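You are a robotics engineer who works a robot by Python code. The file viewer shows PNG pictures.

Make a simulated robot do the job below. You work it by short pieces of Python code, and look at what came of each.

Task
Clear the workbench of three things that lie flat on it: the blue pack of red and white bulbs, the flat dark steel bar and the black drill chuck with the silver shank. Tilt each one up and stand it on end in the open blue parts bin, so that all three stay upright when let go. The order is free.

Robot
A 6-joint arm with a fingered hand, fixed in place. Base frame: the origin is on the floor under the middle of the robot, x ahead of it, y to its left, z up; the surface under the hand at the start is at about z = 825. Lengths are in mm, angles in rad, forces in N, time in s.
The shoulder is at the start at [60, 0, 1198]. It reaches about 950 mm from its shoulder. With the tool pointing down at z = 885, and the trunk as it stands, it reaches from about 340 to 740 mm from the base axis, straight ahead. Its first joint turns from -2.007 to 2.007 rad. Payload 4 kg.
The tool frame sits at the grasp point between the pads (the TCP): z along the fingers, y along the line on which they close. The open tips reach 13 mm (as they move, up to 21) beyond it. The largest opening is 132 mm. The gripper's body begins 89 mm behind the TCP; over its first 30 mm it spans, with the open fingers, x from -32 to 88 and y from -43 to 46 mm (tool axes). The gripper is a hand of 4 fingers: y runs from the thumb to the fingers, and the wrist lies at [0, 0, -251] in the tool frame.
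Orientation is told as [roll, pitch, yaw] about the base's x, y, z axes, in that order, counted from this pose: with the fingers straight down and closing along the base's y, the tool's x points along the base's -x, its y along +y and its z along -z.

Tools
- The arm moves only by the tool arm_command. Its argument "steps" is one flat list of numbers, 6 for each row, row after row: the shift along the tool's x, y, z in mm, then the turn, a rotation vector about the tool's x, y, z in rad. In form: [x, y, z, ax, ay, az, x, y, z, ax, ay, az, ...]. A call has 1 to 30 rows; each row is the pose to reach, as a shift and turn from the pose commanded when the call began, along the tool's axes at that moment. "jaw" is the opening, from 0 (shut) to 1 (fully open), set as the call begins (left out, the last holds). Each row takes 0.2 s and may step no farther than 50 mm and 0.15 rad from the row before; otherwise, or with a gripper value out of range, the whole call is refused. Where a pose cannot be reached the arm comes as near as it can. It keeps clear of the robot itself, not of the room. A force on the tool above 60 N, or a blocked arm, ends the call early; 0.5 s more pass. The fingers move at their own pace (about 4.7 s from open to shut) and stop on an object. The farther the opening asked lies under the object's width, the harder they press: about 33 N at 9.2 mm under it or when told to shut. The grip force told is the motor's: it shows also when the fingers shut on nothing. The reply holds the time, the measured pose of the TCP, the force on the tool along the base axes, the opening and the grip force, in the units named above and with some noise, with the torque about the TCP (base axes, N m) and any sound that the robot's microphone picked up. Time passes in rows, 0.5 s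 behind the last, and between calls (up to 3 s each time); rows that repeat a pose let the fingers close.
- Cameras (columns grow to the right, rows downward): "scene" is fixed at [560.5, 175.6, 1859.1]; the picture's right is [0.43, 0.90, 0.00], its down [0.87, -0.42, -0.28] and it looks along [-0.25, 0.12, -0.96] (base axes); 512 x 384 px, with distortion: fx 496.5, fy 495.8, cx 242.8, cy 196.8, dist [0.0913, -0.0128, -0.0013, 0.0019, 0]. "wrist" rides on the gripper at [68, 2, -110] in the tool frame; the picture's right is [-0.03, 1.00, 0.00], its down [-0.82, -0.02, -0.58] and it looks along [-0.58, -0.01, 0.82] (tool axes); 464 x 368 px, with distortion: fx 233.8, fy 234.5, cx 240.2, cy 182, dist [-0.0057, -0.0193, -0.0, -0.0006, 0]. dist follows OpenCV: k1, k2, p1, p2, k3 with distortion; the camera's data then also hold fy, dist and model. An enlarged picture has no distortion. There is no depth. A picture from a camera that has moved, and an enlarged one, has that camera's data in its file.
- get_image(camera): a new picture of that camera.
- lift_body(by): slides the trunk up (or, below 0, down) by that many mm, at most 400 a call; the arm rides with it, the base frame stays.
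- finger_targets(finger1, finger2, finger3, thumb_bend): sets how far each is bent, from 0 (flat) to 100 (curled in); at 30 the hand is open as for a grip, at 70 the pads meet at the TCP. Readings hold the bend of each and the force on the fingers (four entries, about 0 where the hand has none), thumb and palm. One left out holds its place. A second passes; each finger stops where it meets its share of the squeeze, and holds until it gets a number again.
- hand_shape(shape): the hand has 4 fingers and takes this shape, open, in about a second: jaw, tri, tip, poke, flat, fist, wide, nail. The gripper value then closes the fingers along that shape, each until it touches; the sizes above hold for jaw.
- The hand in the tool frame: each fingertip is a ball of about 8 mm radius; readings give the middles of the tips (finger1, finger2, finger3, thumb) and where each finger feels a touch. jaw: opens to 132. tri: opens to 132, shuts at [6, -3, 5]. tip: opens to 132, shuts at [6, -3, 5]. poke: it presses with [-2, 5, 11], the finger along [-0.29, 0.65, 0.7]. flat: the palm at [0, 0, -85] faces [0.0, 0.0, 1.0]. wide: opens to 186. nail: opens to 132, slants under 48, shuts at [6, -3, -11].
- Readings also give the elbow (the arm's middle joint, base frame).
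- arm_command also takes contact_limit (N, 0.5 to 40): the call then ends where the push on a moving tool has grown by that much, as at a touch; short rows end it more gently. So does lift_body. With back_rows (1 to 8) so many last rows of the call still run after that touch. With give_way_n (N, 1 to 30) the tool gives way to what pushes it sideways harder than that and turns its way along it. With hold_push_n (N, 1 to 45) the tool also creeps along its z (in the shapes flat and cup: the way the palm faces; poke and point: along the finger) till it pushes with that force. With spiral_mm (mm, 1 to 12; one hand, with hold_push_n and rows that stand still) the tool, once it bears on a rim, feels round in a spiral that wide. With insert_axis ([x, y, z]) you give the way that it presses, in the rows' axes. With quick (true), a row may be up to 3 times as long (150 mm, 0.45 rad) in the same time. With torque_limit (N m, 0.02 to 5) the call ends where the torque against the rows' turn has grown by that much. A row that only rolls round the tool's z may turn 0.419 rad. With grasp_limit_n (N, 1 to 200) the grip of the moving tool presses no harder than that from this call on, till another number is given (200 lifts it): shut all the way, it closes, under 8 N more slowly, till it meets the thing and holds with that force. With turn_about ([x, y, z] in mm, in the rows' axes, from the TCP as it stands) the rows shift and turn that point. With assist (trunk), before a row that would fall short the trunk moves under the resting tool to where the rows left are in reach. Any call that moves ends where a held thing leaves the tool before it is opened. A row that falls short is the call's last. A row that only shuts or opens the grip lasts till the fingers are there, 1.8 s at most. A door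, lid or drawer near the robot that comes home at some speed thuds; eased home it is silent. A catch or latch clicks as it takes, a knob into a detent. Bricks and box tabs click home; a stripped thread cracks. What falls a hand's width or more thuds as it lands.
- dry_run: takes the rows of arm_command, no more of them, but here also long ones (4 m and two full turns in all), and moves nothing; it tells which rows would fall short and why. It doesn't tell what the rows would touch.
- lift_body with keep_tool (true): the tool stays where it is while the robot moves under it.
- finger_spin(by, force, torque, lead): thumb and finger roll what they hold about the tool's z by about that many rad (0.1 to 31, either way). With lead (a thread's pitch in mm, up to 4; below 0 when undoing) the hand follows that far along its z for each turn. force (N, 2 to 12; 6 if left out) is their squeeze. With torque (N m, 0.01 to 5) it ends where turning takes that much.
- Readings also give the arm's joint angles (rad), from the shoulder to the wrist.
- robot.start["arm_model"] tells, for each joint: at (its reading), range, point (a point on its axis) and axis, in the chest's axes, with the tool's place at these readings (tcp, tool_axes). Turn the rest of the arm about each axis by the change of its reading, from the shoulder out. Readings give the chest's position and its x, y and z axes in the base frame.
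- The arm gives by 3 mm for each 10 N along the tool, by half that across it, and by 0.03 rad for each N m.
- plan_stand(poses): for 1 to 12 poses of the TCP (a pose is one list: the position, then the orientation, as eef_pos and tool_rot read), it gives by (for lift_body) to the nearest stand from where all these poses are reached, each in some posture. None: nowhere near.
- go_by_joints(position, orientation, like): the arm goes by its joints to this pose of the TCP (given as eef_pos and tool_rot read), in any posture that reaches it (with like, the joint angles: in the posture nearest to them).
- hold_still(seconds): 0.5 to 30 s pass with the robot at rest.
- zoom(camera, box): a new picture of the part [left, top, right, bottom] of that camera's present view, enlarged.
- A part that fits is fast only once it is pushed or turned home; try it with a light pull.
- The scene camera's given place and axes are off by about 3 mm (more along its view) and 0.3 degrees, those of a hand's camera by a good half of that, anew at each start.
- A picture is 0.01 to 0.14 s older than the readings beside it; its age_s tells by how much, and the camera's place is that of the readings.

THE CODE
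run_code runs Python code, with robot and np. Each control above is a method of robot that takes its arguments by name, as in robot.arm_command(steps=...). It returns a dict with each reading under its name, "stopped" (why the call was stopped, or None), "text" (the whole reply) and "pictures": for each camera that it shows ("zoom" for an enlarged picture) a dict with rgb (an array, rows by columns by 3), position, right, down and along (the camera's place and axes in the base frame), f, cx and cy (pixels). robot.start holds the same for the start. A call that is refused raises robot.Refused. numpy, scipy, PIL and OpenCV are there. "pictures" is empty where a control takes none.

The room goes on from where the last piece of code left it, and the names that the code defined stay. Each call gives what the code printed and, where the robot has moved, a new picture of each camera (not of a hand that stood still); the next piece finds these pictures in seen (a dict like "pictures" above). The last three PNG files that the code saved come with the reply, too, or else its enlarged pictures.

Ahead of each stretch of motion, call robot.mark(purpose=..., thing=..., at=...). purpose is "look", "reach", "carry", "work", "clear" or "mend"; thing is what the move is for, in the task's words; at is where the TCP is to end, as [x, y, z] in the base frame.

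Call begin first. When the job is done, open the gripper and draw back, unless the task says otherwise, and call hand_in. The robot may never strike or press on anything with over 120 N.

Request:
begin()

```text
The code runs in /workdir/runs/start0.
time_s: 0.0
eef_pos: [268.9, 415.2, 1149.2]
tool_rot: [-0.001, 0.0, 0.001]
wrist_force: [0.3, 0.5, -0.3]
wrist_torque: [0.01, -0.04, 0.03]
finger_gap: 132.0
grasp_force: 0.0
shape: jaw
bend: [30.0, 30.0, 30.0, 30.0]
finger forces: [0.0, 0.0, 0.0, 0.0, 0.0, 0.1]
fingertips: [[17.9, 74.1, 4.8], [-17.7, 73.9, 4.6], [-17.4, -73.6, 5.0], [18.5, -73.1, 5.6]]
joint angles: [-1.105, 0.426, 0.0, 1.737, 0.0, 0.979, -0.466]
elbow: [148.0, 175.0, 1539.6]
trunk travel left (down, up): [-905.0, 85.0]
chest position: [0.6, 0.3, 1197.6]
chest axes: [[1.0, -0.0002, 0.0], [0.0002, 1.0, 0.0], [0.0, 0.0, 1.0]]
at 0 s; pictures: scene, wrist
```

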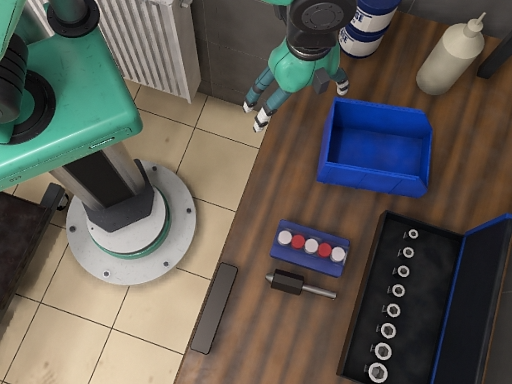

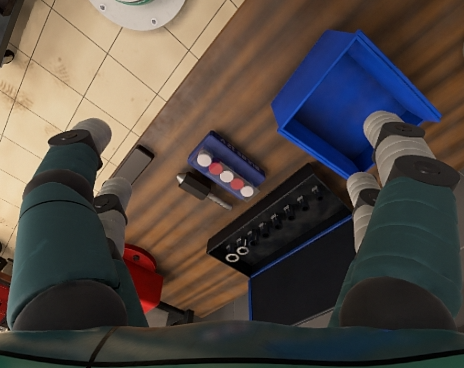

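```python
print(robot.start.keys())
print(robot.start['arm_model'])
for k,v in robot.start['pictures'].items():
    print(k,{a:b for a,b in v.items() if a!='rgb'})
z1=robot.zoom(camera='scene',box=[255,205,365,315])
z2=robot.zoom(camera='scene',box=[165,250,275,360])
z3=robot.zoom(camera='scene',box=[305,80,445,210])
for z in (z1,z2,z3):
    v=z['pictures']['zoom'];print({a:b for a,b in v.items() if a!='rgb'},v['rgb'].shape)
```

```text
dict_keys(['stopped', 'text', 'time_s', 'eef_pos', 'tool_rot', 'wrist_force', 'wrist_torque', 'finger_gap', 'grasp_force', 'shape', 'bend', 'finger forces', 'fingertips', 'joint angles', 'elbow', 'trunk travel left (down, up)', 'chest position', 'chest axes', 'pictures', 'arm_model'])
{'at': [-1.10427, 0.42586, 0.0, 1.7373, 0.0, 0.97843, -0.46618], 'range': [[-1.95477, 1.95477], [-0.31416, 2.70526], [0.0, 0.0], [0.03491, 2.56563], [-2.86234, 2.86234], [-2.00713, 2.00713], [-3.00197, 3.00197]], 'point': [[60.0, 0.0, -100.0], [60.0, 0.0, 0.0], [81.7, 43.2, 106.5], [147.7, 174.2, 339.6], [192.9, 263.9, 316.9], [269.0, 415.2, 203.0], [269.0, 415.2, 133.0]], 'axis': [[0.0, 0.0, -1.0], [-0.8932, 0.4497, 0.0], [0.0, 0.0, 0.0], [-0.8932, 0.4497, 0.0], [0.3731, 0.741, -0.5583], [-0.8932, 0.4497, -0.0001], [0.0001, 0.0, -1.0]], 'slides': [False, False, False, False, False, False, False], 'tcp': [269.1, 415.2, -48.4], 'tool_axes': [[-1.0, 0.0002, -0.0001], [0.0002, 1.0, 0.0], [0.0001, 0.0, -1.0]]}
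scene {'position': array([ 560.5,  175.6, 1859.1]), 'right': array([0.4344, 0.9007, 0.    ]), 'down': array([ 0.8659, -0.4177, -0.2751]), 'along': array([-0.2478,  0.1195, -0.9614]), 'f': 496.5, 'cx': 242.8, 'cy': 196.8, 'fy': 495.8, 'dist': array([ 0.0913, -0.0128, -0.0013,  0.0019,  0.    ]), 'model': 'radial', 'age_s': 0.033}
wrist {'position': array([ 200.7,  417.1, 1258. ]), 'right': array([ 2.600e-02,  9.997e-01, -3.000e-04]), 'down': array([ 0.8162, -0.0209,  0.5775]), 'along': array([ 0.5773, -0.0153, -0.8165]), 'f': 233.8, 'cx': 240.2, 'cy': 182.0, 'fy': 234.5, 'dist': array([-0.0057, -0.0193, -0.    , -0.0006,  0.    ]), 'model': 'radial', 'age_s': 0.039}
{'position': array([ 560.5,  175.6, 1859.1]), 'right': array([0.4344, 0.9007, 0.    ]), 'down': array([ 0.8659, -0.4177, -0.2751]), 'along': array([-0.2478,  0.1195, -0.9614]), 'f': 1738.1, 'cx': 22.5, 'cy': -28.7, 'age_s': 0.033} (384, 512, 3)
{'position': array([ 560.5,  175.6, 1859.1]), 'right': array([0.4344, 0.9007, 0.    ]), 'down': array([ 0.8659, -0.4177, -0.2751]), 'along': array([-0.2478,  0.1195, -0.9614]), 'f': 1749.9, 'cx': 336.2, 'cy': -187.5, 'age_s': 0.033} (384, 512, 3)
{'position': array([ 560.5,  175.6, 1859.1]), 'right': array([0.4344, 0.9007, 0.    ]), 'down': array([ 0.8659, -0.4177, -0.2751]), 'along': array([-0.2478,  0.1195, -0.9614]), 'f': 1475.0, 'cx': -131.1, 'cy': 344.7, 'age_s': 0.033} (384, 512, 3)
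at 0 s; pictures: 002_zoom.png, 003_zoom.png, 004_zoom.png
```

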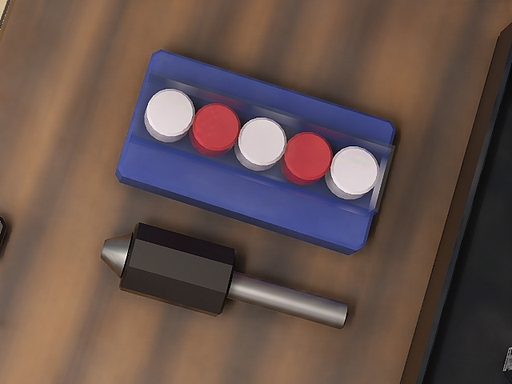

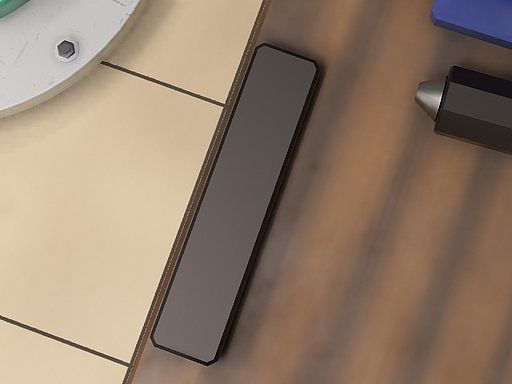

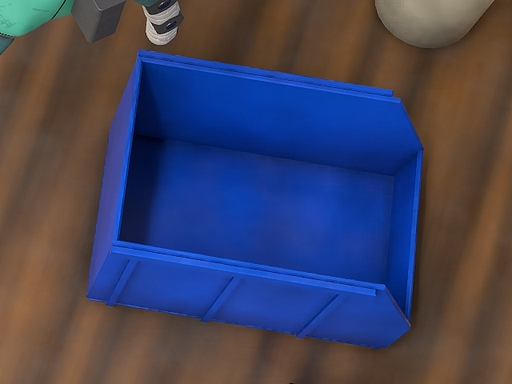

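```python
S1,S2,S3=[z['pictures']['zoom'] for z in (z1,z2,z3)]
W1=robot.zoom(camera='wrist',box=[160,120,280,220])['pictures']['zoom']
W2=robot.zoom(camera='wrist',box=[90,125,190,210])['pictures']['zoom']
W3=robot.zoom(camera='wrist',box=[255,15,455,190])['pictures']['zoom']
for v in (W1,W2,W3): print({a:b for a,b in v.items() if a!='rgb'},v['rgb'].shape)
```

```text
{'position': array([ 200.7,  417.1, 1258. ]), 'right': array([ 2.600e-02,  9.997e-01, -3.000e-04]), 'down': array([ 0.8162, -0.0209,  0.5775]), 'along': array([ 0.5773, -0.0153, -0.8165]), 'f': 875.3, 'cx': 307.5, 'cy': 231.7, 'age_s': 0.039} (374, 464, 3)
{'position': array([ 200.7,  417.1, 1258. ]), 'right': array([ 2.600e-02,  9.997e-01, -3.000e-04]), 'down': array([ 0.8162, -0.0209,  0.5775]), 'along': array([ 0.5773, -0.0153, -0.8165]), 'f': 1024.2, 'cx': 672.9, 'cy': 250.6, 'age_s': 0.039} (374, 464, 3)
{'position': array([ 200.7,  417.1, 1258. ]), 'right': array([ 2.600e-02,  9.997e-01, -3.000e-04]), 'down': array([ 0.8162, -0.0209,  0.5775]), 'along': array([ 0.5773, -0.0153, -0.8165]), 'f': 474.6, 'cx': -13.8, 'cy': 357.1, 'age_s': 0.039} (374, 464, 3)
at 0 s; pictures: 005_zoom.png, 006_zoom.png, 007_zoom.png
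```

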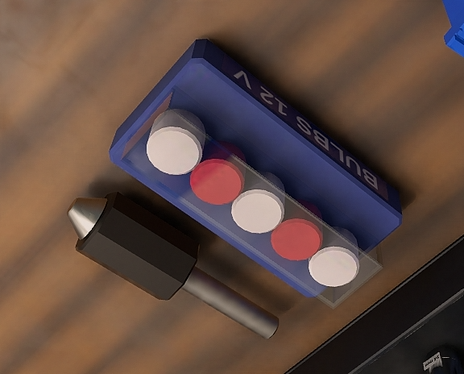

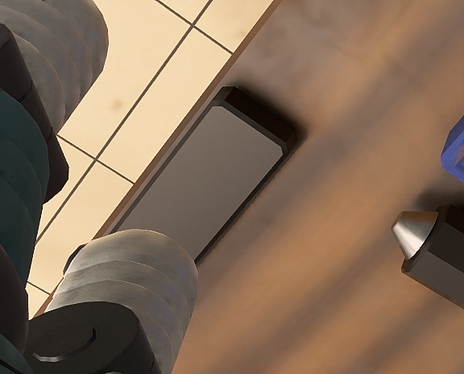

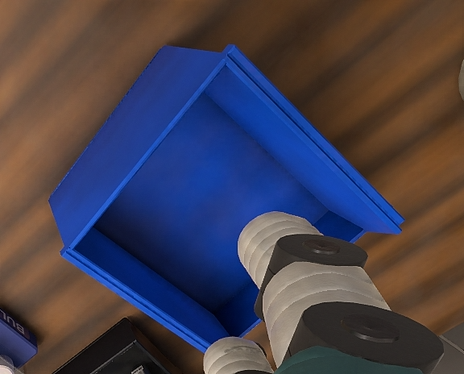

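```python
import cv2
from PIL import Image
from scipy.spatial.transform import Rotation as Rot
np.set_printoptions(precision=1,suppress=True,linewidth=150)
def ray(P,u,v):
    if 'dist' in P and P['dist'] is not None:
        K=np.array([[P['f'],0,P['cx']],[0,P['fy'],P['cy']],[0,0,1]])
        x,y=cv2.undistortPoints(np.array([[[u,v]]],float),K,np.array(P['dist']))[0,0]
    else:
        x=(u-P['cx'])/P['f'];y=(v-P['cy'])/P['f']
    d=np.array(P['right'])*x+np.array(P['down'])*y+np.array(P['along'])
    return np.array(P['position'],float),d/np.linalg.norm(d)
def onz(P,u,v,z):
    o,d=ray(P,u,v);return o+d*(z-o[2])/d[2]
def tri(*obs):
    A=np.zeros((3,3));b=np.zeros(3);R=[]
    for P,u,v in obs:
        o,d=ray(P,u,v);M=np.eye(3)-np.outer(d,d);A+=M;b+=M@o;R.append((o,M))
    p=np.linalg.solve(A,b)
    return p,[round(float(np.linalg.norm(M@(p-o))),1) for o,M in R]
def proj(P,p):
    q=np.atleast_2d(p)-np.array(P['position'])
    c=np.stack([q@P['right'],q@P['down'],q@P['along']],1)
    if 'dist' in P:
        K=np.array([[P['f'],0,P['cx']],[0,P['fy'],P['cy']],[0,0,1]])
        return cv2.projectPoints(c,np.zeros(3),np.zeros(3),K,np.array(P['dist']))[0][:,0]
    return np.stack([c[:,0]/c[:,2]*P['f']+P['cx'],c[:,1]/c[:,2]*P['f']+P['cy']],1)
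print('bulbs')
for a,b in [((169,113),(173,150)),((215,127),(216,181)),((261,141),(257,210)),((308,156),(296,240)),((354,170),(333,267))]:
    print(tri((S1,*a),(W1,*b)))
print('pack corners')
print(tri((S1,158,52),(W1,199,40)))
print(tri((S1,118,172),(W1,110,157)))
print(tri((S1,393,124),(W1,401,215)))
print('chuck tip',tri((S1,103,250),(W1,73,205)))
print('shank end',tri((S1,345,315),(W1,273,327)))
print('bar')
print(tri((S2,264,46),(W2,218,104)),tri((S2,316,65),(W2,282,152)))
print('bin')
print(tri((S3,140,54),(W3,229,50)),tri((S3,115,243),(W3,66,251)),tri((S3,88,296),(W3,50,200)),tri((S3,392,92),(W3,403,220)),tri((S3,135,134),(W3,205,93)))
for n,P,box in [('a','scene',[265,212,355,282]),('b','scene',[258,258,343,308]),('c','scene',[380,95,445,205])]:
    globals()['S_'+n]=robot.zoom(camera=P,box=box)['pictures']['zoom']
```

```text
bulbs
(array([420.5, 340.3, 870.7]), [2.9, 2.9])
(array([439.3, 360.5, 871.2]), [2.9, 2.9])
(array([457.9, 380.7, 871.4]), [3.0, 3.0])
(array([477.3, 400.7, 872.5]), [3.0, 3.0])
(array([495.8, 420.5, 873.2]), [3.1, 3.1])
pack corners
(array([378.1, 355.7, 833.8]), [0.9, 0.9])
(array([436. , 301.3, 849. ]), [3.3, 3.3])
(array([479.8, 460.2, 847.5]), [2.5, 2.5])
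chuck tip (array([472. , 273.5, 841. ]), [2.8, 2.8])
shank end (array([565.5, 382.8, 843. ]), [3.2, 3.2])
bar
(array([408.2, 203.9, 840.5]), [1.6, 1.6]) (array([432.1, 227.1, 842.8]), [2.4, 2.4])
bin
(array([217.4, 550. , 941.2]), [2.5, 2.5]) (array([332.6, 467.5, 944.1]), [1.9, 1.9]) (array([332. , 467.7, 828.6]), [3.2, 3.2]) (array([317. , 688.9, 945.8]), [3.2, 3.2]) (array([246.1, 554.2, 878.3]), [14.3, 14.3])
at 0 s; pictures: 008_zoom.png, 009_zoom.png, 010_zoom.png
```

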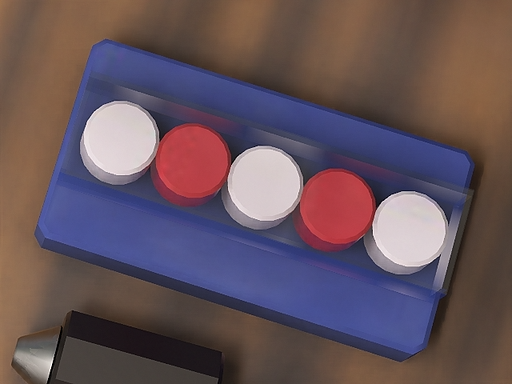

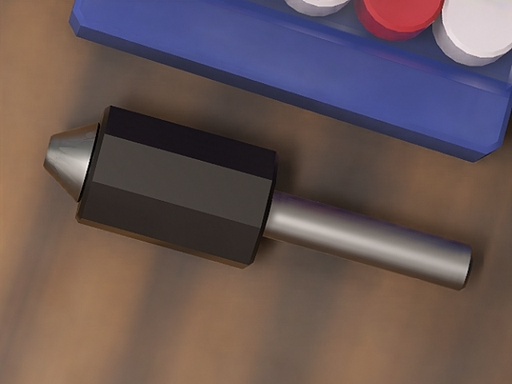

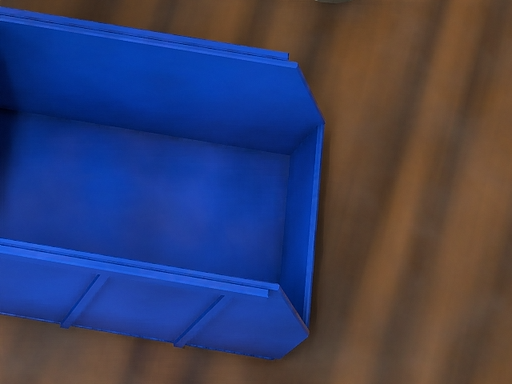

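```python
def Z(cam,box): return robot.zoom(camera=cam,box=[int(round(b)) for b in box])['pictures']['zoom']
def save(P,name,s=2,gamma=1.0):
    im=P['rgb'] if isinstance(P,dict) else P
    im=(255*(im/255.)**gamma).astype(np.uint8)
    Image.fromarray(cv2.resize(im,None,fx=s,fy=s,interpolation=cv2.INTER_CUBIC)).save(name)
H=Z('scene',[225,0,385,140]);save(H,'hand.png')
W_c=Z('wrist',[168,160,240,216]);save(W_c,'wc.png',2,0.6)
W_b=Z('wrist',[105,132,175,190]);save(W_b,'wb.png',2,0.6)
```

```text
at 0 s; pictures: hand.png, wc.png, wb.png
```

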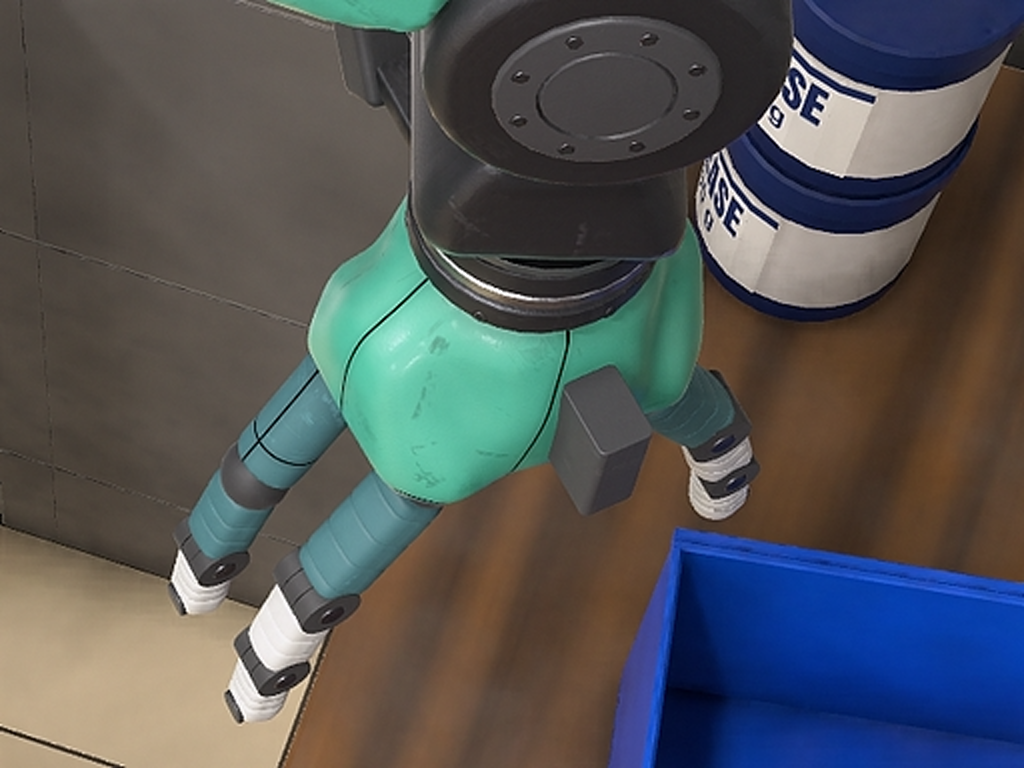

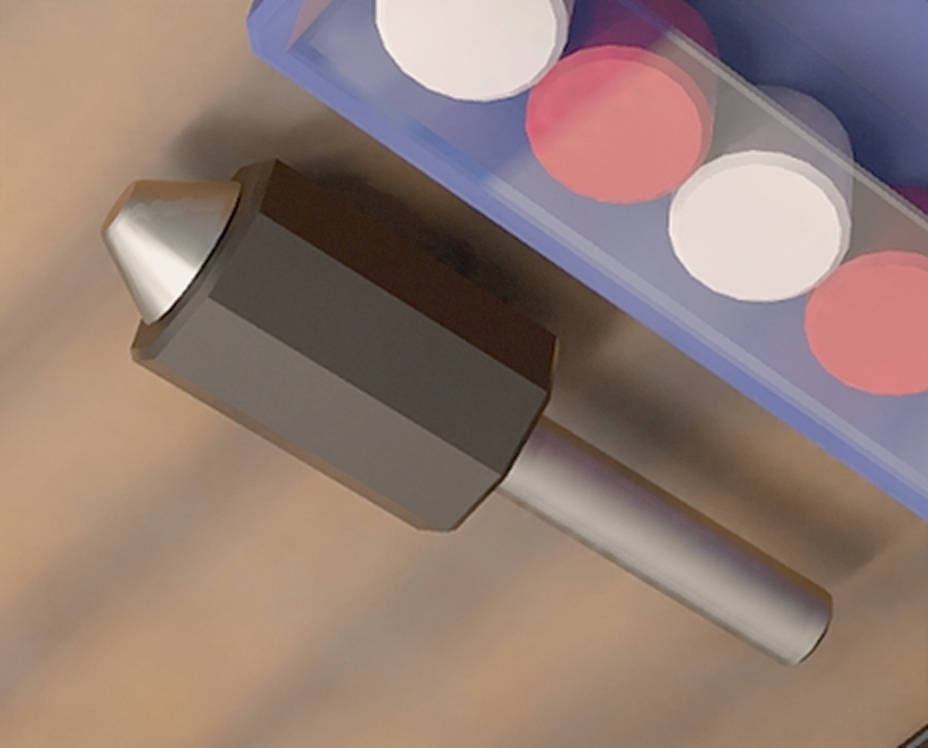

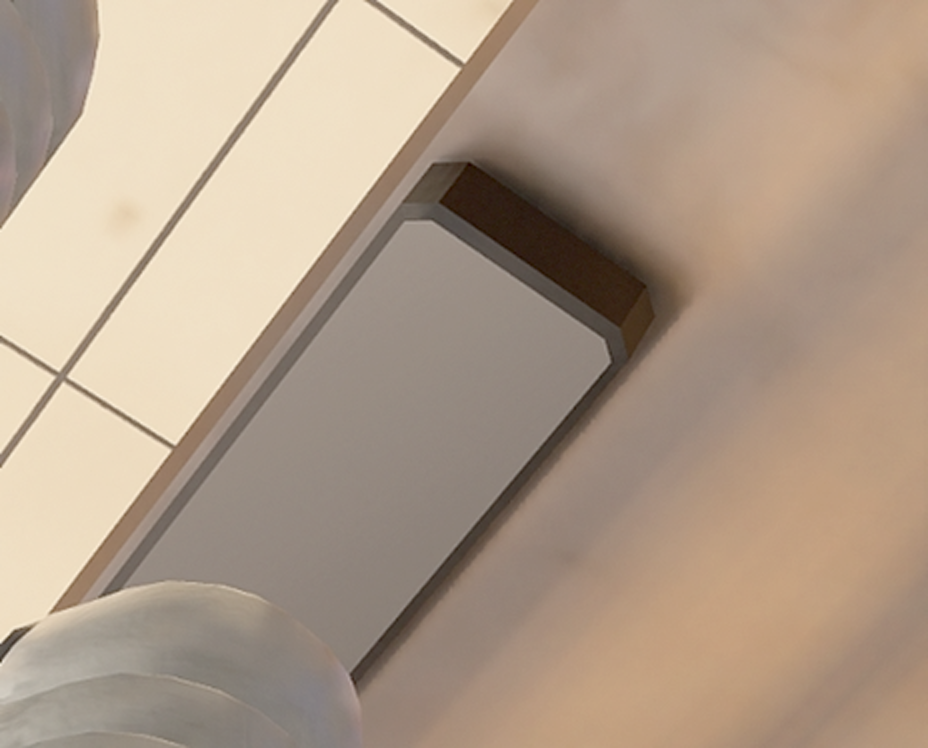

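```python
S_bar=Z('scene',[165,255,265,360]);save(S_bar,'sbar.png',2,0.6)
save(S_b,'sch.png',2,0.6)
save(S3,'sbin.png',2,0.7)
```

```text
at 0 s; pictures: sbar.png, sch.png, sbin.png
```

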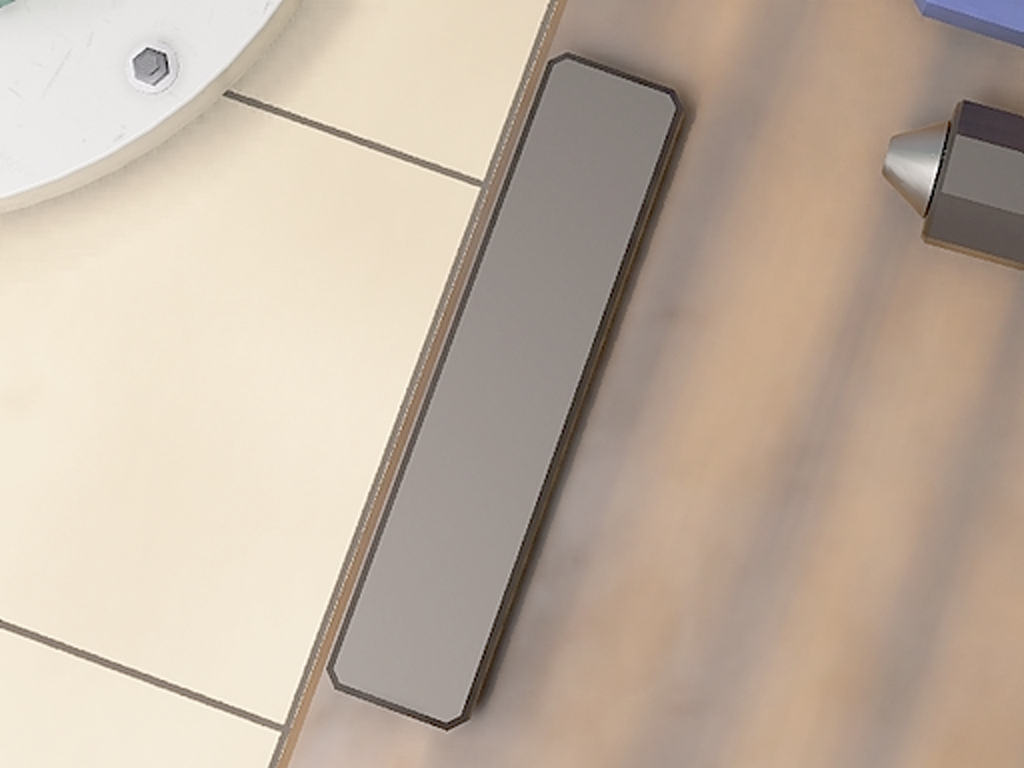

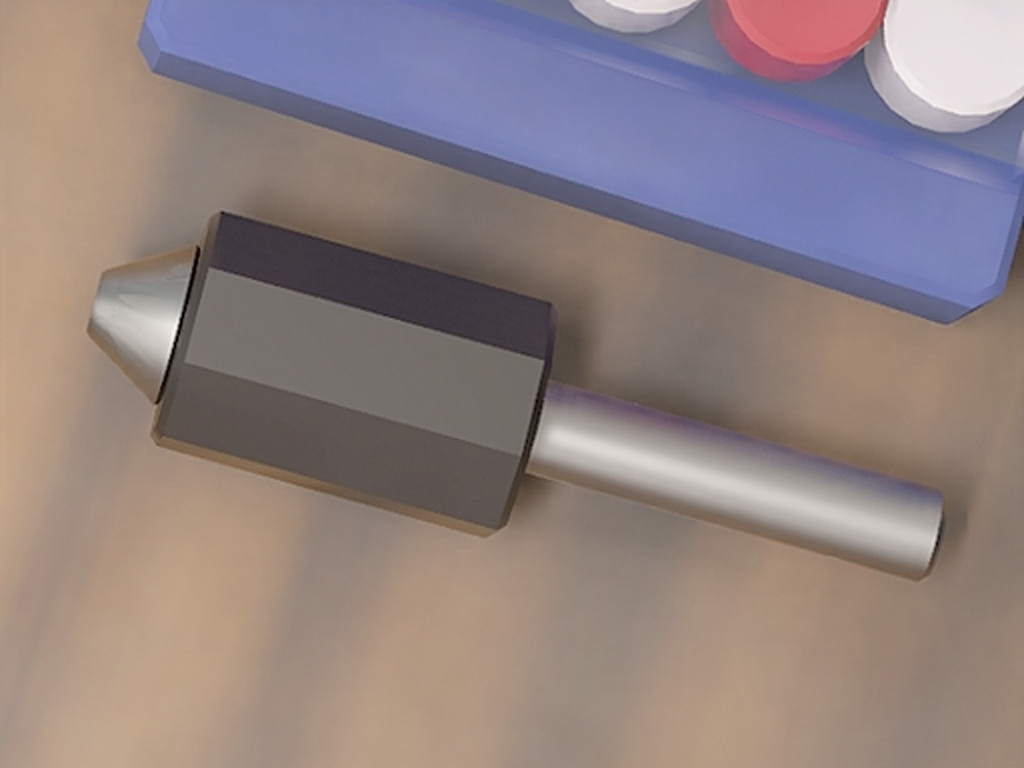

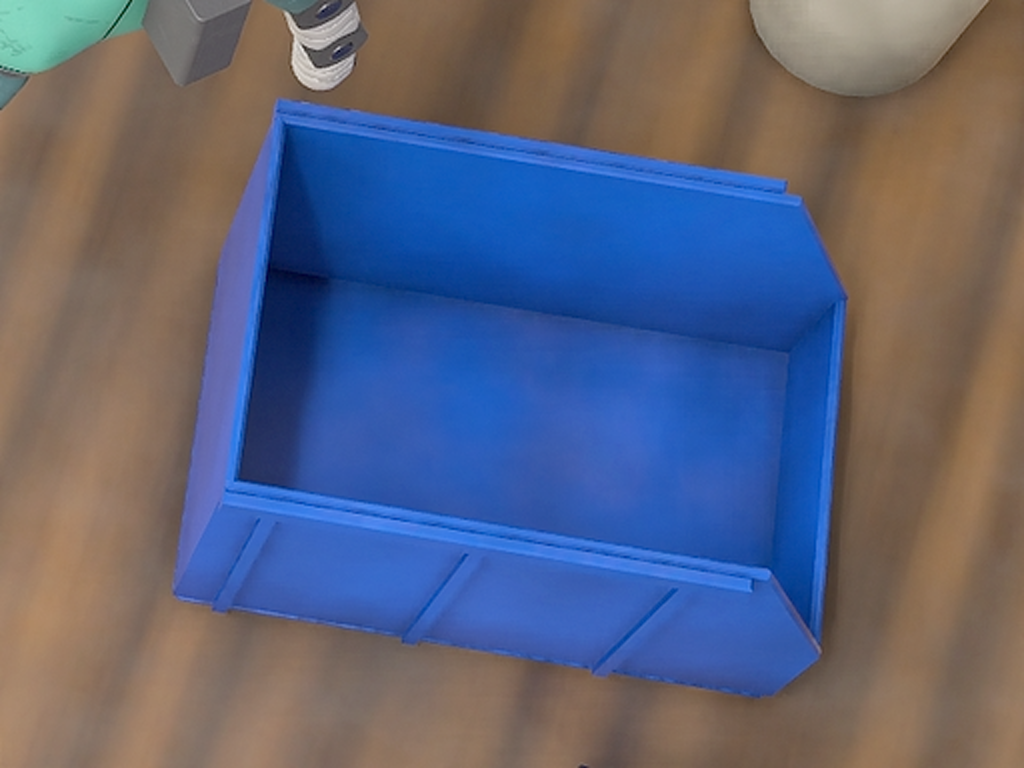

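```python
def h(u,v,s=2): return ((u+.5)/s-.5,(v+.5)/s-.5)
def ang(d): return np.degrees(np.arctan2(d[1],d[0]))
def height(P,bot,top,z0=825):
    b=onz(P,*bot,z0);o,d=ray(P,*top)
    t=np.dot(b[:2]-o[:2],d[:2])/np.dot(d[:2],d[:2]);return b,(o+t*d)
print('bar side h',height(W_b,h(468,162),h(440,203)),height(W_b,h(647,287),h(620,329)))
bp=[onz(S_bar,*h(*p),841) for p in [(549,61),(569,53),(675,92),(682,109),(466,717),(447,728),(337,688),(328,669)]]
print(np.array(bp));print('bar dir',ang(bp[7]-bp[0]),ang(bp[4]-bp[3]),'len',np.linalg.norm(bp[1]-bp[6]),'w',np.linalg.norm(bp[0]-bp[3]))
print('bar wrist',np.array([onz(W_b,*h(*p),841) for p in [(402,203),(440,203),(620,329),(628,358)]]))
for a,b in [((209,267),(261,210)),((185,363),(210,297)),((544,361),(549,396)),((519,457),(502,478)),((221,212),(276,160)),((552,303),(554,336))]:
    print('chuck',tri((S_b,*h(*a)),(W_c,*h(*b))),onz(S_b,*h(*a),866),onz(W_c,*h(*b),866))
c0=onz(S_b,*h(93,300),845.5);c1=onz(S_b,*h(935,537),845.5);print(c0,c1,np.linalg.norm(c1-c0),ang(c1-c0))
print('shank d',np.linalg.norm(onz(S_b,*h(938,490),845.5)-onz(S_b,*h(917,579),845.5)),'nose d',np.linalg.norm(onz(S_b,*h(103,270),845.5)-onz(S_b,*h(87,330),845.5)))
pp=[onz(S_a,*p,847) for p in [(93,45),(107,39),(466,149),(474,165),(426,344),(408,354),(42,240),(35,229)]]
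print(np.array(pp),ang(pp[2]-pp[1]),ang(pp[5]-pp[6]),np.linalg.norm(pp[0]-pp[3]),np.linalg.norm(pp[1]-pp[6]))
print('bin h',height(S3,h(174,594),h(227,485)))
rim=[onz(S3,*h(*p),945) for p in [(284,122),(238,481),(768,568),(800,206)]];print(np.array(rim))
fl=[onz(S3,*h(*p),828) for p in [(270,268),(330,279),(789,351),(772,560)]];print(np.array(fl))
print(ang(rim[2]-rim[1]),ang(rim[3]-rim[0]),ang(fl[2]-fl[0]),np.linalg.norm(rim[0]-rim[1]))
print('front',height(S3,h(789,351),h(836,302),828),height(S3,h(772,697),h(821,655),825))
```

```text
bar side h (array([408. , 207.3, 825. ]), array([408.4, 207.7, 838.5])) (array([431. , 230.3, 825. ]), array([430.9, 230.3, 839. ]))
[[405.5 198.3 841. ]
 [405.9 204.3 841. ]
 [428.5 226.2 841. ]
 [433.6 225.9 841. ]
 [553.7 104.9 841. ]
 [554.1  99.2 841. ]
 [532.2  77.1 841. ]
 [526.7  76.9 841. ]]
bar dir -45.05167725364334 -45.20672229079061 len 179.20853095969488 w 39.32622388925532
bar wrist [[407.  203.1 841. ]
 [407.1 208.9 841. ]
 [429.8 231.2 841. ]
 [435.1 231.1 841. ]]
chuck (array([474.3, 294.8, 839. ]), [3.7, 3.7]) [474.9 288.4 866. ] [458.5 305.6 866. ]
chuck (array([487.8, 284.1, 844.2]), [4.6, 4.6]) [487.2 277.8 866. ] [474.9 295.  866. ]
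chuck (array([512.8, 338.8, 841. ]), [4.2, 4.2]) [512.5 330.9 866. ] [496. 347. 866.]
chuck (array([525.9, 328.3, 846.2]), [5.8, 5.8]) [524.4 320.  866. ] [512.9 337.5 866. ]
chuck (array([466.1, 299.6, 837.7]), [2.3, 2.3]) [467.7 294.2 866. ] [449.3 309.4 866. ]
chuck (array([503.7, 342.6, 837.6]), [1.6, 1.6]) [504.6 336.5 866. ] [484. 349. 866.]
[469.6 270.7 845.5] [565.3 379.1 845.5] 144.5335433551479 48.55621793965326
shank d 15.131296086595269 nose d 10.392930445246328
[[379.3 349.3 847. ]
 [379.5 355.2 847. ]
 [476.2 457.7 847. ]
 [482.8 457.4 847. ]
 [533.8 408.8 847. ]
 [534.1 401.  847. ]
 [437.6 298.3 847. ]
 [432.8 297.8 847. ]] 46.67123350273156 46.77486695629527 149.72810201409217 81.32101564705373
bin h (array([330.6, 464.5, 825. ]), array([331.1, 465. , 943.2]))
[[224.3 544.4 945. ]
 [331.9 468.3 945. ]
 [433.5 609.7 945. ]
 [327.6 686.6 945. ]]
[[232.5 557.6 828. ]
 [246.3 575.9 828. ]
 [347.  717.1 828. ]
 [415.3 668.2 828. ]]
54.28737770743081 54.00154050058794 54.32926484922175 131.80606264519187
front (array([347. , 717.1, 828. ]), array([347.8, 717.4, 875.3])) (array([460. , 642.2, 825. ]), array([459.4, 642.1, 876.8]))
at 0 s; pictures: none, as the robot has not moved
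```

```python
from scipy.optimize import least_squares
from scipy.spatial.transform import Slerp
R0=np.diag([-1.,1,-1]);UP=np.array([0,0,1.])
def pose(r): return np.array(r['eef_pos'],float),Rot.from_euler('xyz',r['tool_rot']).as_matrix()@R0
def rpy(R): return Rot.from_matrix(R@R0).as_euler('xyz')
AM=robot.start['arm_model']
def fk(q,cz=1197.6):
    p=np.array(AM['tcp']);R=np.array(AM['tool_axes']).T
    for i in range(6,-1,-1):
        if i==2: continue
        Q=Rot.from_rotvec(np.array(AM['axis'][i])*(q[i]-AM['at'][i])).as_matrix();c=np.array(AM['point'][i])
        p=c+Q@(p-c);R=Q@R
    return p+[0,0,cz],R
def ik(p,R,q0,cz=1197.6):
    def f(x):
        a,B=fk(np.insert(x,2,0),cz);return np.r_[a-p,300*Rot.from_matrix(B@R.T).as_rotvec()]
    s=least_squares(f,np.delete(q0,2));return np.insert(s.x,2,0),np.linalg.norm(s.fun)
def hd(a): a=np.radians(a);return np.array([np.cos(a),np.sin(a),0])
def handR(az,t):
    # fingers point down and, by t degrees, toward heading az; camera on the side away from az
    t=np.radians(t);d=hd(az);z=d*np.sin(t)-UP*np.cos(t);x=-d*np.cos(t)-UP*np.sin(t)
    return np.stack([x,np.cross(z,x),z],1)
PIN=np.array([18,0,11.])
def tcp(pin,R,off=None): return np.array(pin,float)-R@(PIN if off is None else off)
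BO=np.array([278.1,506.4,0]);BU=hd(54.2);BV=hd(144.2)
def binp(u,v,z): return BO+u*BU+v*BV+UP*z
q=np.array(robot.start['joint angles'])
tests=[('chuck pick',[487,291,845],48.6,50),('mid',[525,334,932],48.6,-10),('up',[565,379,946],-20,-40),('over',binp(36,36,1085),-15,-40),('place',binp(36,36,948),-15,-40),
('pack pick',[414,333,837],46.7,50),('mid',[470,392,950],46.7,-10),('up',[500,425,970],-20,-40),('over',binp(80,-18,1110),-35.8,-40),('place',binp(80,-18,966),-35.8,-40),
('bar pick',[426,209,834],-45.1,50),('up',[550,82,992],-45.1,-40),('over',binp(120,50,1170),-35.8,-40),('place',binp(120,50,995),-35.8,-40)]
for n,p,az,t in tests:
    R=handR(az,t);P=tcp(p,R);q,e=ik(P,R,q)
    print(n,P,np.round(q,2).tolist(),round(e,1),robot.plan_stand(poses=[list(map(float,np.r_[P,rpy(R)]))])['text'][:120])
def onplane(P,uv,p0,n):
    o,d=ray(P,*uv);return o+d*np.dot(np.array(p0)-o,n)/np.dot(d,n)
p0,Rs=pose(robot.start)
for uv,x in [((283,680),-26),((330,612),-28),((258,695),-18),((405,495),-18)]:
    print(Rs.T@(onplane(H,h(*uv),p0+Rs[:,0]*x,Rs[:,0])-p0))
for t in robot.start['fingertips']: print(proj(H,p0+Rs@np.array(t))*2)
for uv in [(585,515),(628,497),(607,455),(650,433),(565,385),(610,366)]:
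    print(uv,[ (Rs.T@(onplane(H,h(*uv),p0+Rs[:,1]*y,Rs[:,1])-p0)) for y in (-8,8)])
```

```text
chuck pick [489.1 293.4 865.9] [-0.46, 1.14, 0.0, 2.24, -0.33, -1.09, -1.67] 0.0 by: 0.0
mid [538.  348.7 939.7] [-0.64, 1.13, 0.0, 1.06, -0.04, 1.12, -1.75] 0.0 by: 0.0
up [584.6 371.9 942.9] [-0.43, 1.55, 0.0, 0.22, 0.5, 1.78, -0.76] 43.6 by: None
over [ 290.1  551.3 1081.9] [-0.92, 1.02, 0.0, 0.99, 0.64, 1.46, -0.57] 0.0 by: 0.0
place [290.1 551.3 944.9] [-0.92, 1.23, 0.0, 1.0, 0.67, 1.29, -0.71] 0.0 by: 0.0
pack pick [416.2 335.3 857.9] [-0.72, 1.18, 0.0, 2.34, -0.08, -1.25, -1.61] 0.0 by: 0.0
mid [483.5 406.3 957.7] [-0.77, 1.09, 0.0, 1.09, -0.01, 1.14, -1.61] 0.0 by: 0.0
up [519.6 417.9 966.9] [-0.53, 1.53, 0.0, 0.22, 0.54, 1.81, -0.66] 14.0 by: None
over [ 356.4  548.6 1106.9] [-0.82, 0.94, 0.0, 1.08, 0.72, 1.31, -0.39] 0.0 by: 0.0
place [356.4 548.6 962.9] [-0.82, 1.15, 0.0, 1.13, 0.79, 1.12, -0.58] 0.0 by: 0.0
bar pick [428.2 206.8 854.9] [-0.98, 1.17, 0.0, 1.96, -1.37, 0.88, 1.55] 0.0 by: 0.0
up [564.7  67.2 988.9] [0.08, 1.1, 0.0, 1.15, -2.71, -1.47, 2.11] 0.0 by: 0.0
over [ 324.7  620.8 1166.9] [-0.93, 1.05, 0.0, 0.65, -2.44, -1.49, 3.04] 0.0 by: None
place [324.7 620.8 991.9] [-0.93, 1.21, 0.0, 0.87, -2.38, -1.2, 2.78] 0.0 by: 0.0
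[-26.  -77.7 -22.2]
[-28.  -66.7 -57.9]
[-18.  -80.4   1.2]
[-18.  -42.3 -83.8]
[[680.2 382.6]]
[[739.5 482.3]]
[[277.9 688.6]]
[[223.  583.6]]
(585, 515) [array([-46.4,  -8. , -93.6]), array([-29.6,   8. , -51.3])]
(628, 497) [array([ -58.6,   -8. , -123.5]), array([-42.6,   8. , -83.2])]
(607, 455) [array([ -47.6,   -8. , -125.5]), array([-30.8,   8. , -85.3])]
(650, 433) [array([ -58.8,   -8. , -153.8]), array([ -42.8,    8. , -115.6])]
(565, 385) [array([ -26.8,   -8. , -125. ]), array([ -8.6,   8. , -84.7])]
(610, 366) [array([ -39.9,   -8. , -153.7]), array([ -22.6,    8. , -115.4])]
at 0 s; pictures: scene, wrist
```

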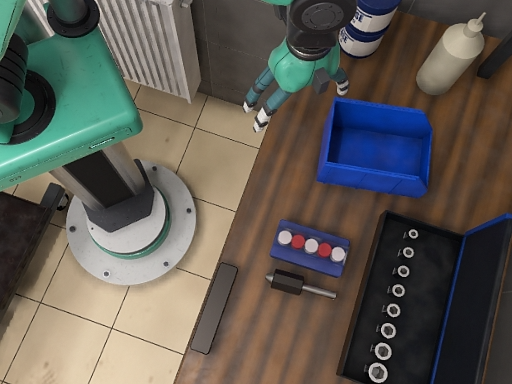

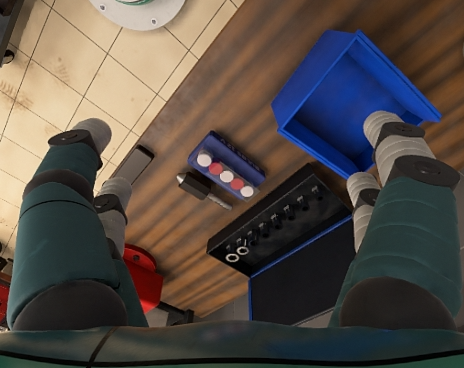

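```python
last=robot.start
def ease(n):
    s=np.arange(1,n+1)/n
    tt=np.linspace(0,1,1001);v=np.clip(np.minimum(tt,1-tt)/0.25,0,1);v=.5-.5*np.cos(np.pi*v);c=np.cumsum(v);c=(c-c[0])/(c[-1]-c[0])
    return np.interp(s,tt,c)
def rows(path,base=None):
    p0,Rb=pose(last) if base is None else base
    out=[];pp,Rp=p0,Rb;mx=[0,0]
    for p,R in path:
        out+=list(Rb.T@(p-p0))+list(Rot.from_matrix(Rb.T@R).as_rotvec())
        mx=[max(mx[0],np.linalg.norm(p-pp)),max(mx[1],Rot.from_matrix(Rp.T@R).magnitude())];pp,Rp=p,R
    print('rows',len(path),'max step %.1f mm %.3f rad'%tuple(mx))
    return [float(x) for x in out]
def go(path,base=None,**kw):
    global last
    last=robot.arm_command(steps=rows(path,base),**kw);print(last['text']);return last
def line(p1,R1,n,start=None):
    p0,Ra=pose(last) if start is None else start
    sl=Slerp([0,1],Rot.from_matrix([Ra,R1]))
    return [(p0+(np.array(p1)-p0)*s,sl(min(s,1)).as_matrix()) for s in ease(n)]
def showq(path,q=None):
    q=np.array(last['joint angles']) if q is None else q;cz=last['chest position'][2]
    for p,R in path:
        q,e=ik(p,R,q,cz);print(p,np.round(q,2).tolist(),round(e,1))
    return q
Rc=handR(48.6,50)
pre=tcp(np.array([487,292,845.])+UP*55-hd(48.6)*25,Rc)
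q0=np.array(last['joint angles'])
q1,e=ik(pre,Rc,np.array([-0.46,1.14,0,2.24,-0.33,-1.09,-1.67]));print(np.round(q1,2).tolist(),e)
path=[fk(q0+(q1-q0)*s) for s in ease(20)]
showq(path)
print(robot.dry_run(steps=rows(path))['text'])
```

```text
[-0.43, 0.98, 0.0, 2.39, -0.36, -1.08, -1.67] 4.329881325219348e-13
[ 269.8  415.4 1148.3] [-1.1, 0.43, 0.0, 1.74, -0.0, 0.97, -0.47] 0.0
[ 276.2  415.9 1142.1] [-1.09, 0.44, 0.0, 1.75, -0.01, 0.95, -0.49] 0.0
[ 291.2  416.4 1127.9] [-1.07, 0.45, 0.0, 1.77, -0.02, 0.88, -0.53] 0.0
[ 313.9  415.8 1106.3] [-1.04, 0.48, 0.0, 1.8, -0.04, 0.77, -0.59] 0.0
[ 340.3  412.7 1081.1] [-0.99, 0.52, 0.0, 1.85, -0.06, 0.63, -0.67] 0.0
[ 365.4  407.3 1056.7] [-0.95, 0.56, 0.0, 1.89, -0.08, 0.5, -0.75] 0.0
[ 388.   399.9 1033.9] [-0.9, 0.59, 0.0, 1.93, -0.11, 0.36, -0.83] 0.0
[ 408.   391.  1012.8] [-0.86, 0.63, 0.0, 1.98, -0.13, 0.22, -0.91] 0.0
[425.2 380.8 993.6] [-0.81, 0.67, 0.0, 2.02, -0.16, 0.08, -0.99] 0.0
[439.6 369.6 976.3] [-0.77, 0.7, 0.0, 2.06, -0.18, -0.05, -1.07] 0.0
[451.3 357.8 961.1] [-0.72, 0.74, 0.0, 2.11, -0.2, -0.19, -1.15] 0.0
[460.2 345.6 948.1] [-0.68, 0.78, 0.0, 2.15, -0.23, -0.33, -1.23] 0.0
[466.7 333.1 937.4] [-0.63, 0.82, 0.0, 2.19, -0.25, -0.47, -1.31] 0.0
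[470.9 320.5 929.1] [-0.59, 0.85, 0.0, 2.24, -0.28, -0.6, -1.39] 0.0
[473.2 307.8 923.4] [-0.54, 0.89, 0.0, 2.28, -0.3, -0.74, -1.47] 0.0
[473.9 295.4 920.5] [-0.5, 0.93, 0.0, 2.32, -0.32, -0.87, -1.55] 0.0
[473.5 285.2 919.9] [-0.46, 0.95, 0.0, 2.35, -0.34, -0.98, -1.61] 0.0
[472.9 278.8 920.4] [-0.44, 0.97, 0.0, 2.38, -0.35, -1.05, -1.65] 0.0
[472.6 276.  920.8] [-0.43, 0.98, 0.0, 2.38, -0.36, -1.08, -1.67] 0.0
[472.5 275.6 920.9] [-0.43, 0.98, 0.0, 2.39, -0.36, -1.08, -1.67] 0.0
rows 20 max step 36.6 mm 0.084 rad
every row is in reach
fingertips at the last pose, as now bent (base frame): [[412.0, 319.0, 904.0], [427.0, 336.0, 931.0], [538.0, 238.0, 931.0], [523.0, 221.0, 904.0]]
at 0 s; pictures: scene, wrist
```

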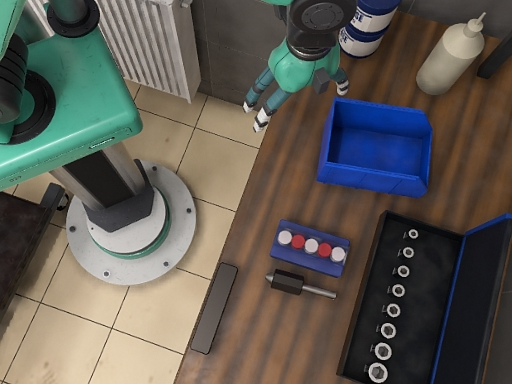

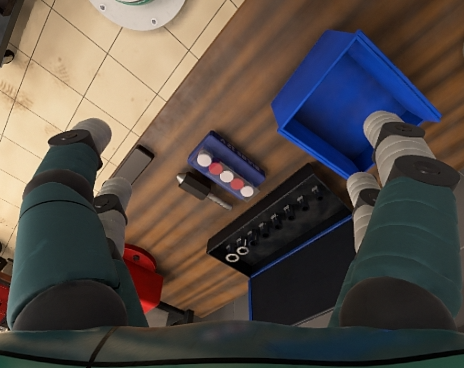

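```python
robot.mark(purpose='reach',thing='black drill chuck',at=[float(x) for x in pre])
go(path,jaw=0.36)
print(pre,rpy(Rc).round(3).tolist())
A1=Z('wrist',[150,20,330,200]);save(A1,'a1.png',2,0.7)
A2=Z('scene',[215,215,345,320]);save(A2,'a2.png',2,0.7)
```

```text
rows 20 max step 36.6 mm 0.084 rad
time_s: 4.4
eef_pos: [472.1, 276.0, 920.6]
tool_rot: [0.006, -0.875, 0.842]
wrist_force: [0.1, -0.1, 0.1]
wrist_torque: [-0.02, 0.03, -0.02]
finger_gap: 47.7
grasp_force: 0.1
shape: jaw
bend: [56.0, 56.0, 56.0, 55.0]
finger forces: [0.0, 0.0, 0.1, 0.1, 0.0, 0.1]
fingertips: [[17.7, 31.9, 4.8], [-17.4, 31.8, 5.3], [-17.9, -30.9, 5.1], [18.1, -32.2, 4.8]]
joint angles: [-0.431, 0.983, 0.0, 2.386, -0.361, -1.084, -1.67]
elbow: [371.3, 144.4, 1383.5]
joints allow a turn about the tool's z of: [4.538, -1.222]
trunk travel left (down, up): [-905.0, 85.0]
chest position: [0.7, 0.2, 1197.6]
chest axes: [[1.0, 0.0, -0.0001], [0.0, 1.0, 0.0001], [0.0001, -0.0001, 1.0]]
[472.5 275.6 920.9] [-0.0, -0.873, 0.848]
at 4 s; pictures: scene, wrist, a1.png, a2.png
```

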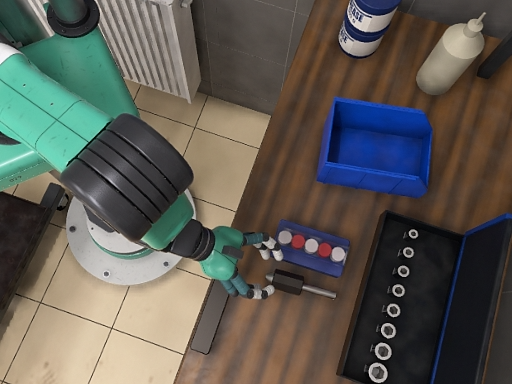

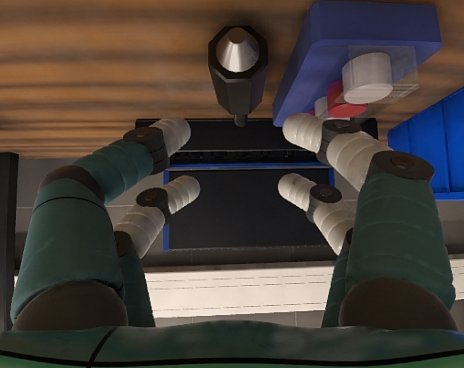

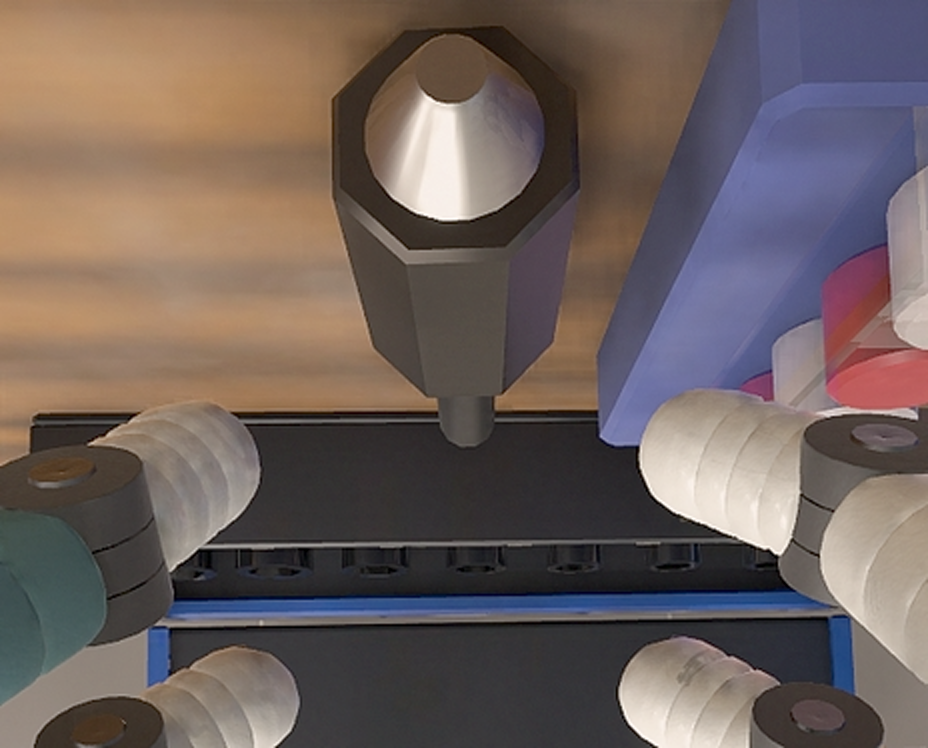

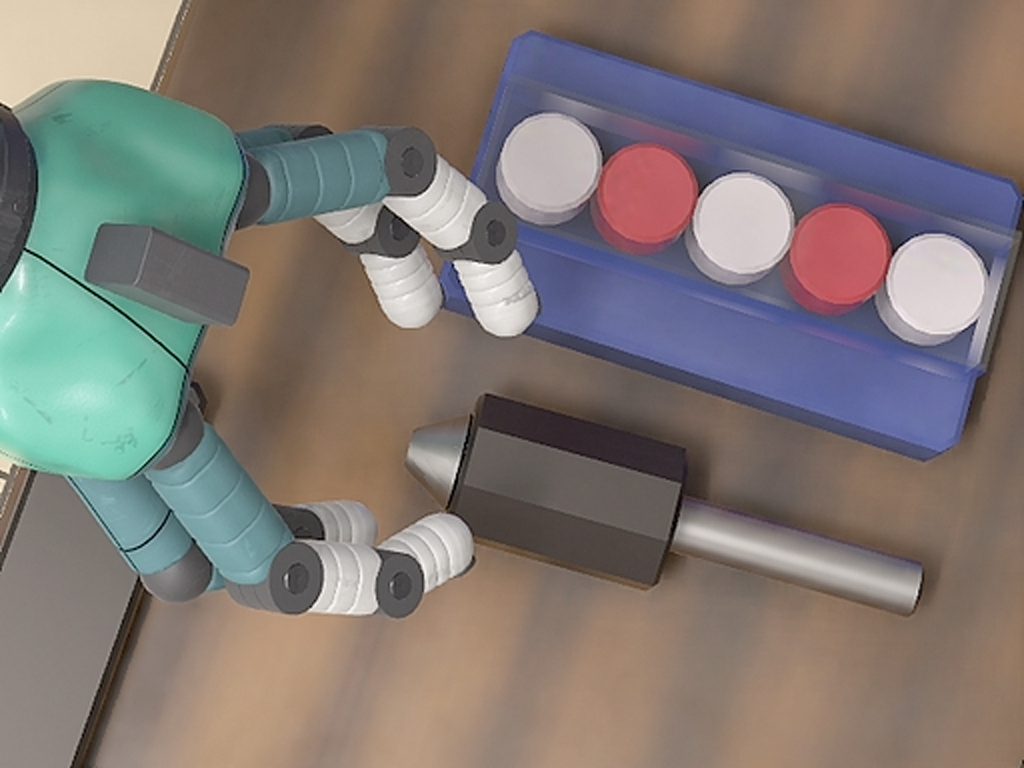

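```python
P1,R1=pose(last)
cor=[dict(A=(510,261),W=(210,297),S=(209,267)),dict(A=(502,394),W=(502,478),S=(544,361)),dict(A=(408,265),W=(150,358),S=(185,363)),dict(A=(426,396),W=(457,530),S=(519,457)),dict(A=(580,187),W=(261,210),S=(221,212)),dict(A=(554,342),W=(549,396),S=(552,303)),dict(A=(575,93),W=(276,160))]
for c in cor:
    p,e=tri((A1,*h(*c['A'])),(W_c,*h(*c['W'])));print(p,e, onz(S_b,*h(*c['S']),p[2])-p if 'S' in c else '')
print('tips in scene',[ (proj(A2,P1+R1@np.array(t))[0]*2+.5) for t in ([18,31.8,5],[-18,31.8,5],[-18,-31.8,5],[18,-31.8,5])])
print('tips in wrist',[ (proj(A1,P1+R1@np.array(t))[0]*2+.5) for t in ([18,31.8,5],[-18,31.8,5],[-18,-31.8,5],[18,-31.8,5])])
for uv,x in [((495,233),-27),((413,160),-28),((399,587),-27),((296,578),-28),((510,308),-18),((446,541),-18)]:
    print(R1.T@(onplane(A2,h(*uv),P1+R1[:,0]*x,R1[:,0])-P1))
def intool(P,p,R):
    Q=dict(P);Q['position']=R.T@(P['position']-p)
    for k in('right','down','along'):Q[k]=R.T@P[k]
    return Q
Ht=intool(H,*pose(robot.start));At=intool(A2,P1,R1)
print('box',tri((Ht,*h(585,515)),(At,*h(232,326))),tri((Ht,*h(628,497)),(At,*h(249,268))),tri((Ht,*h(607,455)),(At,*h(133,286))))
A3=Z('wrist',[255,0,455,150]);save(A3,'a3.png',2,0.7)
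save(W1,'w1.png',2,0.7);save(S_a,'sa.png',2,0.7)
```

```text
[479.  293.2 860.9] [0.5, 0.5] [-4.6 -4.2  0. ]
[517.4 336.3 860.6] [0.2, 0.2] [-5.2 -4.6  0. ]
[490.2 281.7 861.9] [0.4, 0.4] [-3.3 -3.4  0. ]
[530.3 326.8 859.5] [0.9, 0.9] [-6.1 -5.8  0. ]
[470.4 300.6 849.1] [0.7, 0.7] [-4.3 -4.4  0. ]
[508.8 344.  849.3] [0.2, 0.2] [-5.1 -4.8  0. ]
[470.6 300.3 833.6] [0.6, 0.6] 
tips in scene [array([443.2, 294.8]), array([535.9, 301.9]), array([472.6, 544. ]), array([380.1, 529.5])]
tips in wrist [array([731.8, 475.7]), array([698.9, 703.6]), array([270. , 712.1]), array([230.1, 487.3])]
[-27.   41.6 -22.1]
[-28.   49.6 -54.8]
[-27.  -49.3 -22.8]
[-28.  -55.8 -55.6]
[-18.   27.6  -3. ]
[-18.  -33.5  -3.9]
box (array([ -53.2,  -12.4, -112.5]), [2.6, 2.6]) (array([ -52.8,    0.6, -111.5]), [3.6, 3.6]) (array([ -54.2,  -12.5, -143.1]), [2.4, 2.4])
at 4 s; pictures: a3.png, w1.png, sa.png
```

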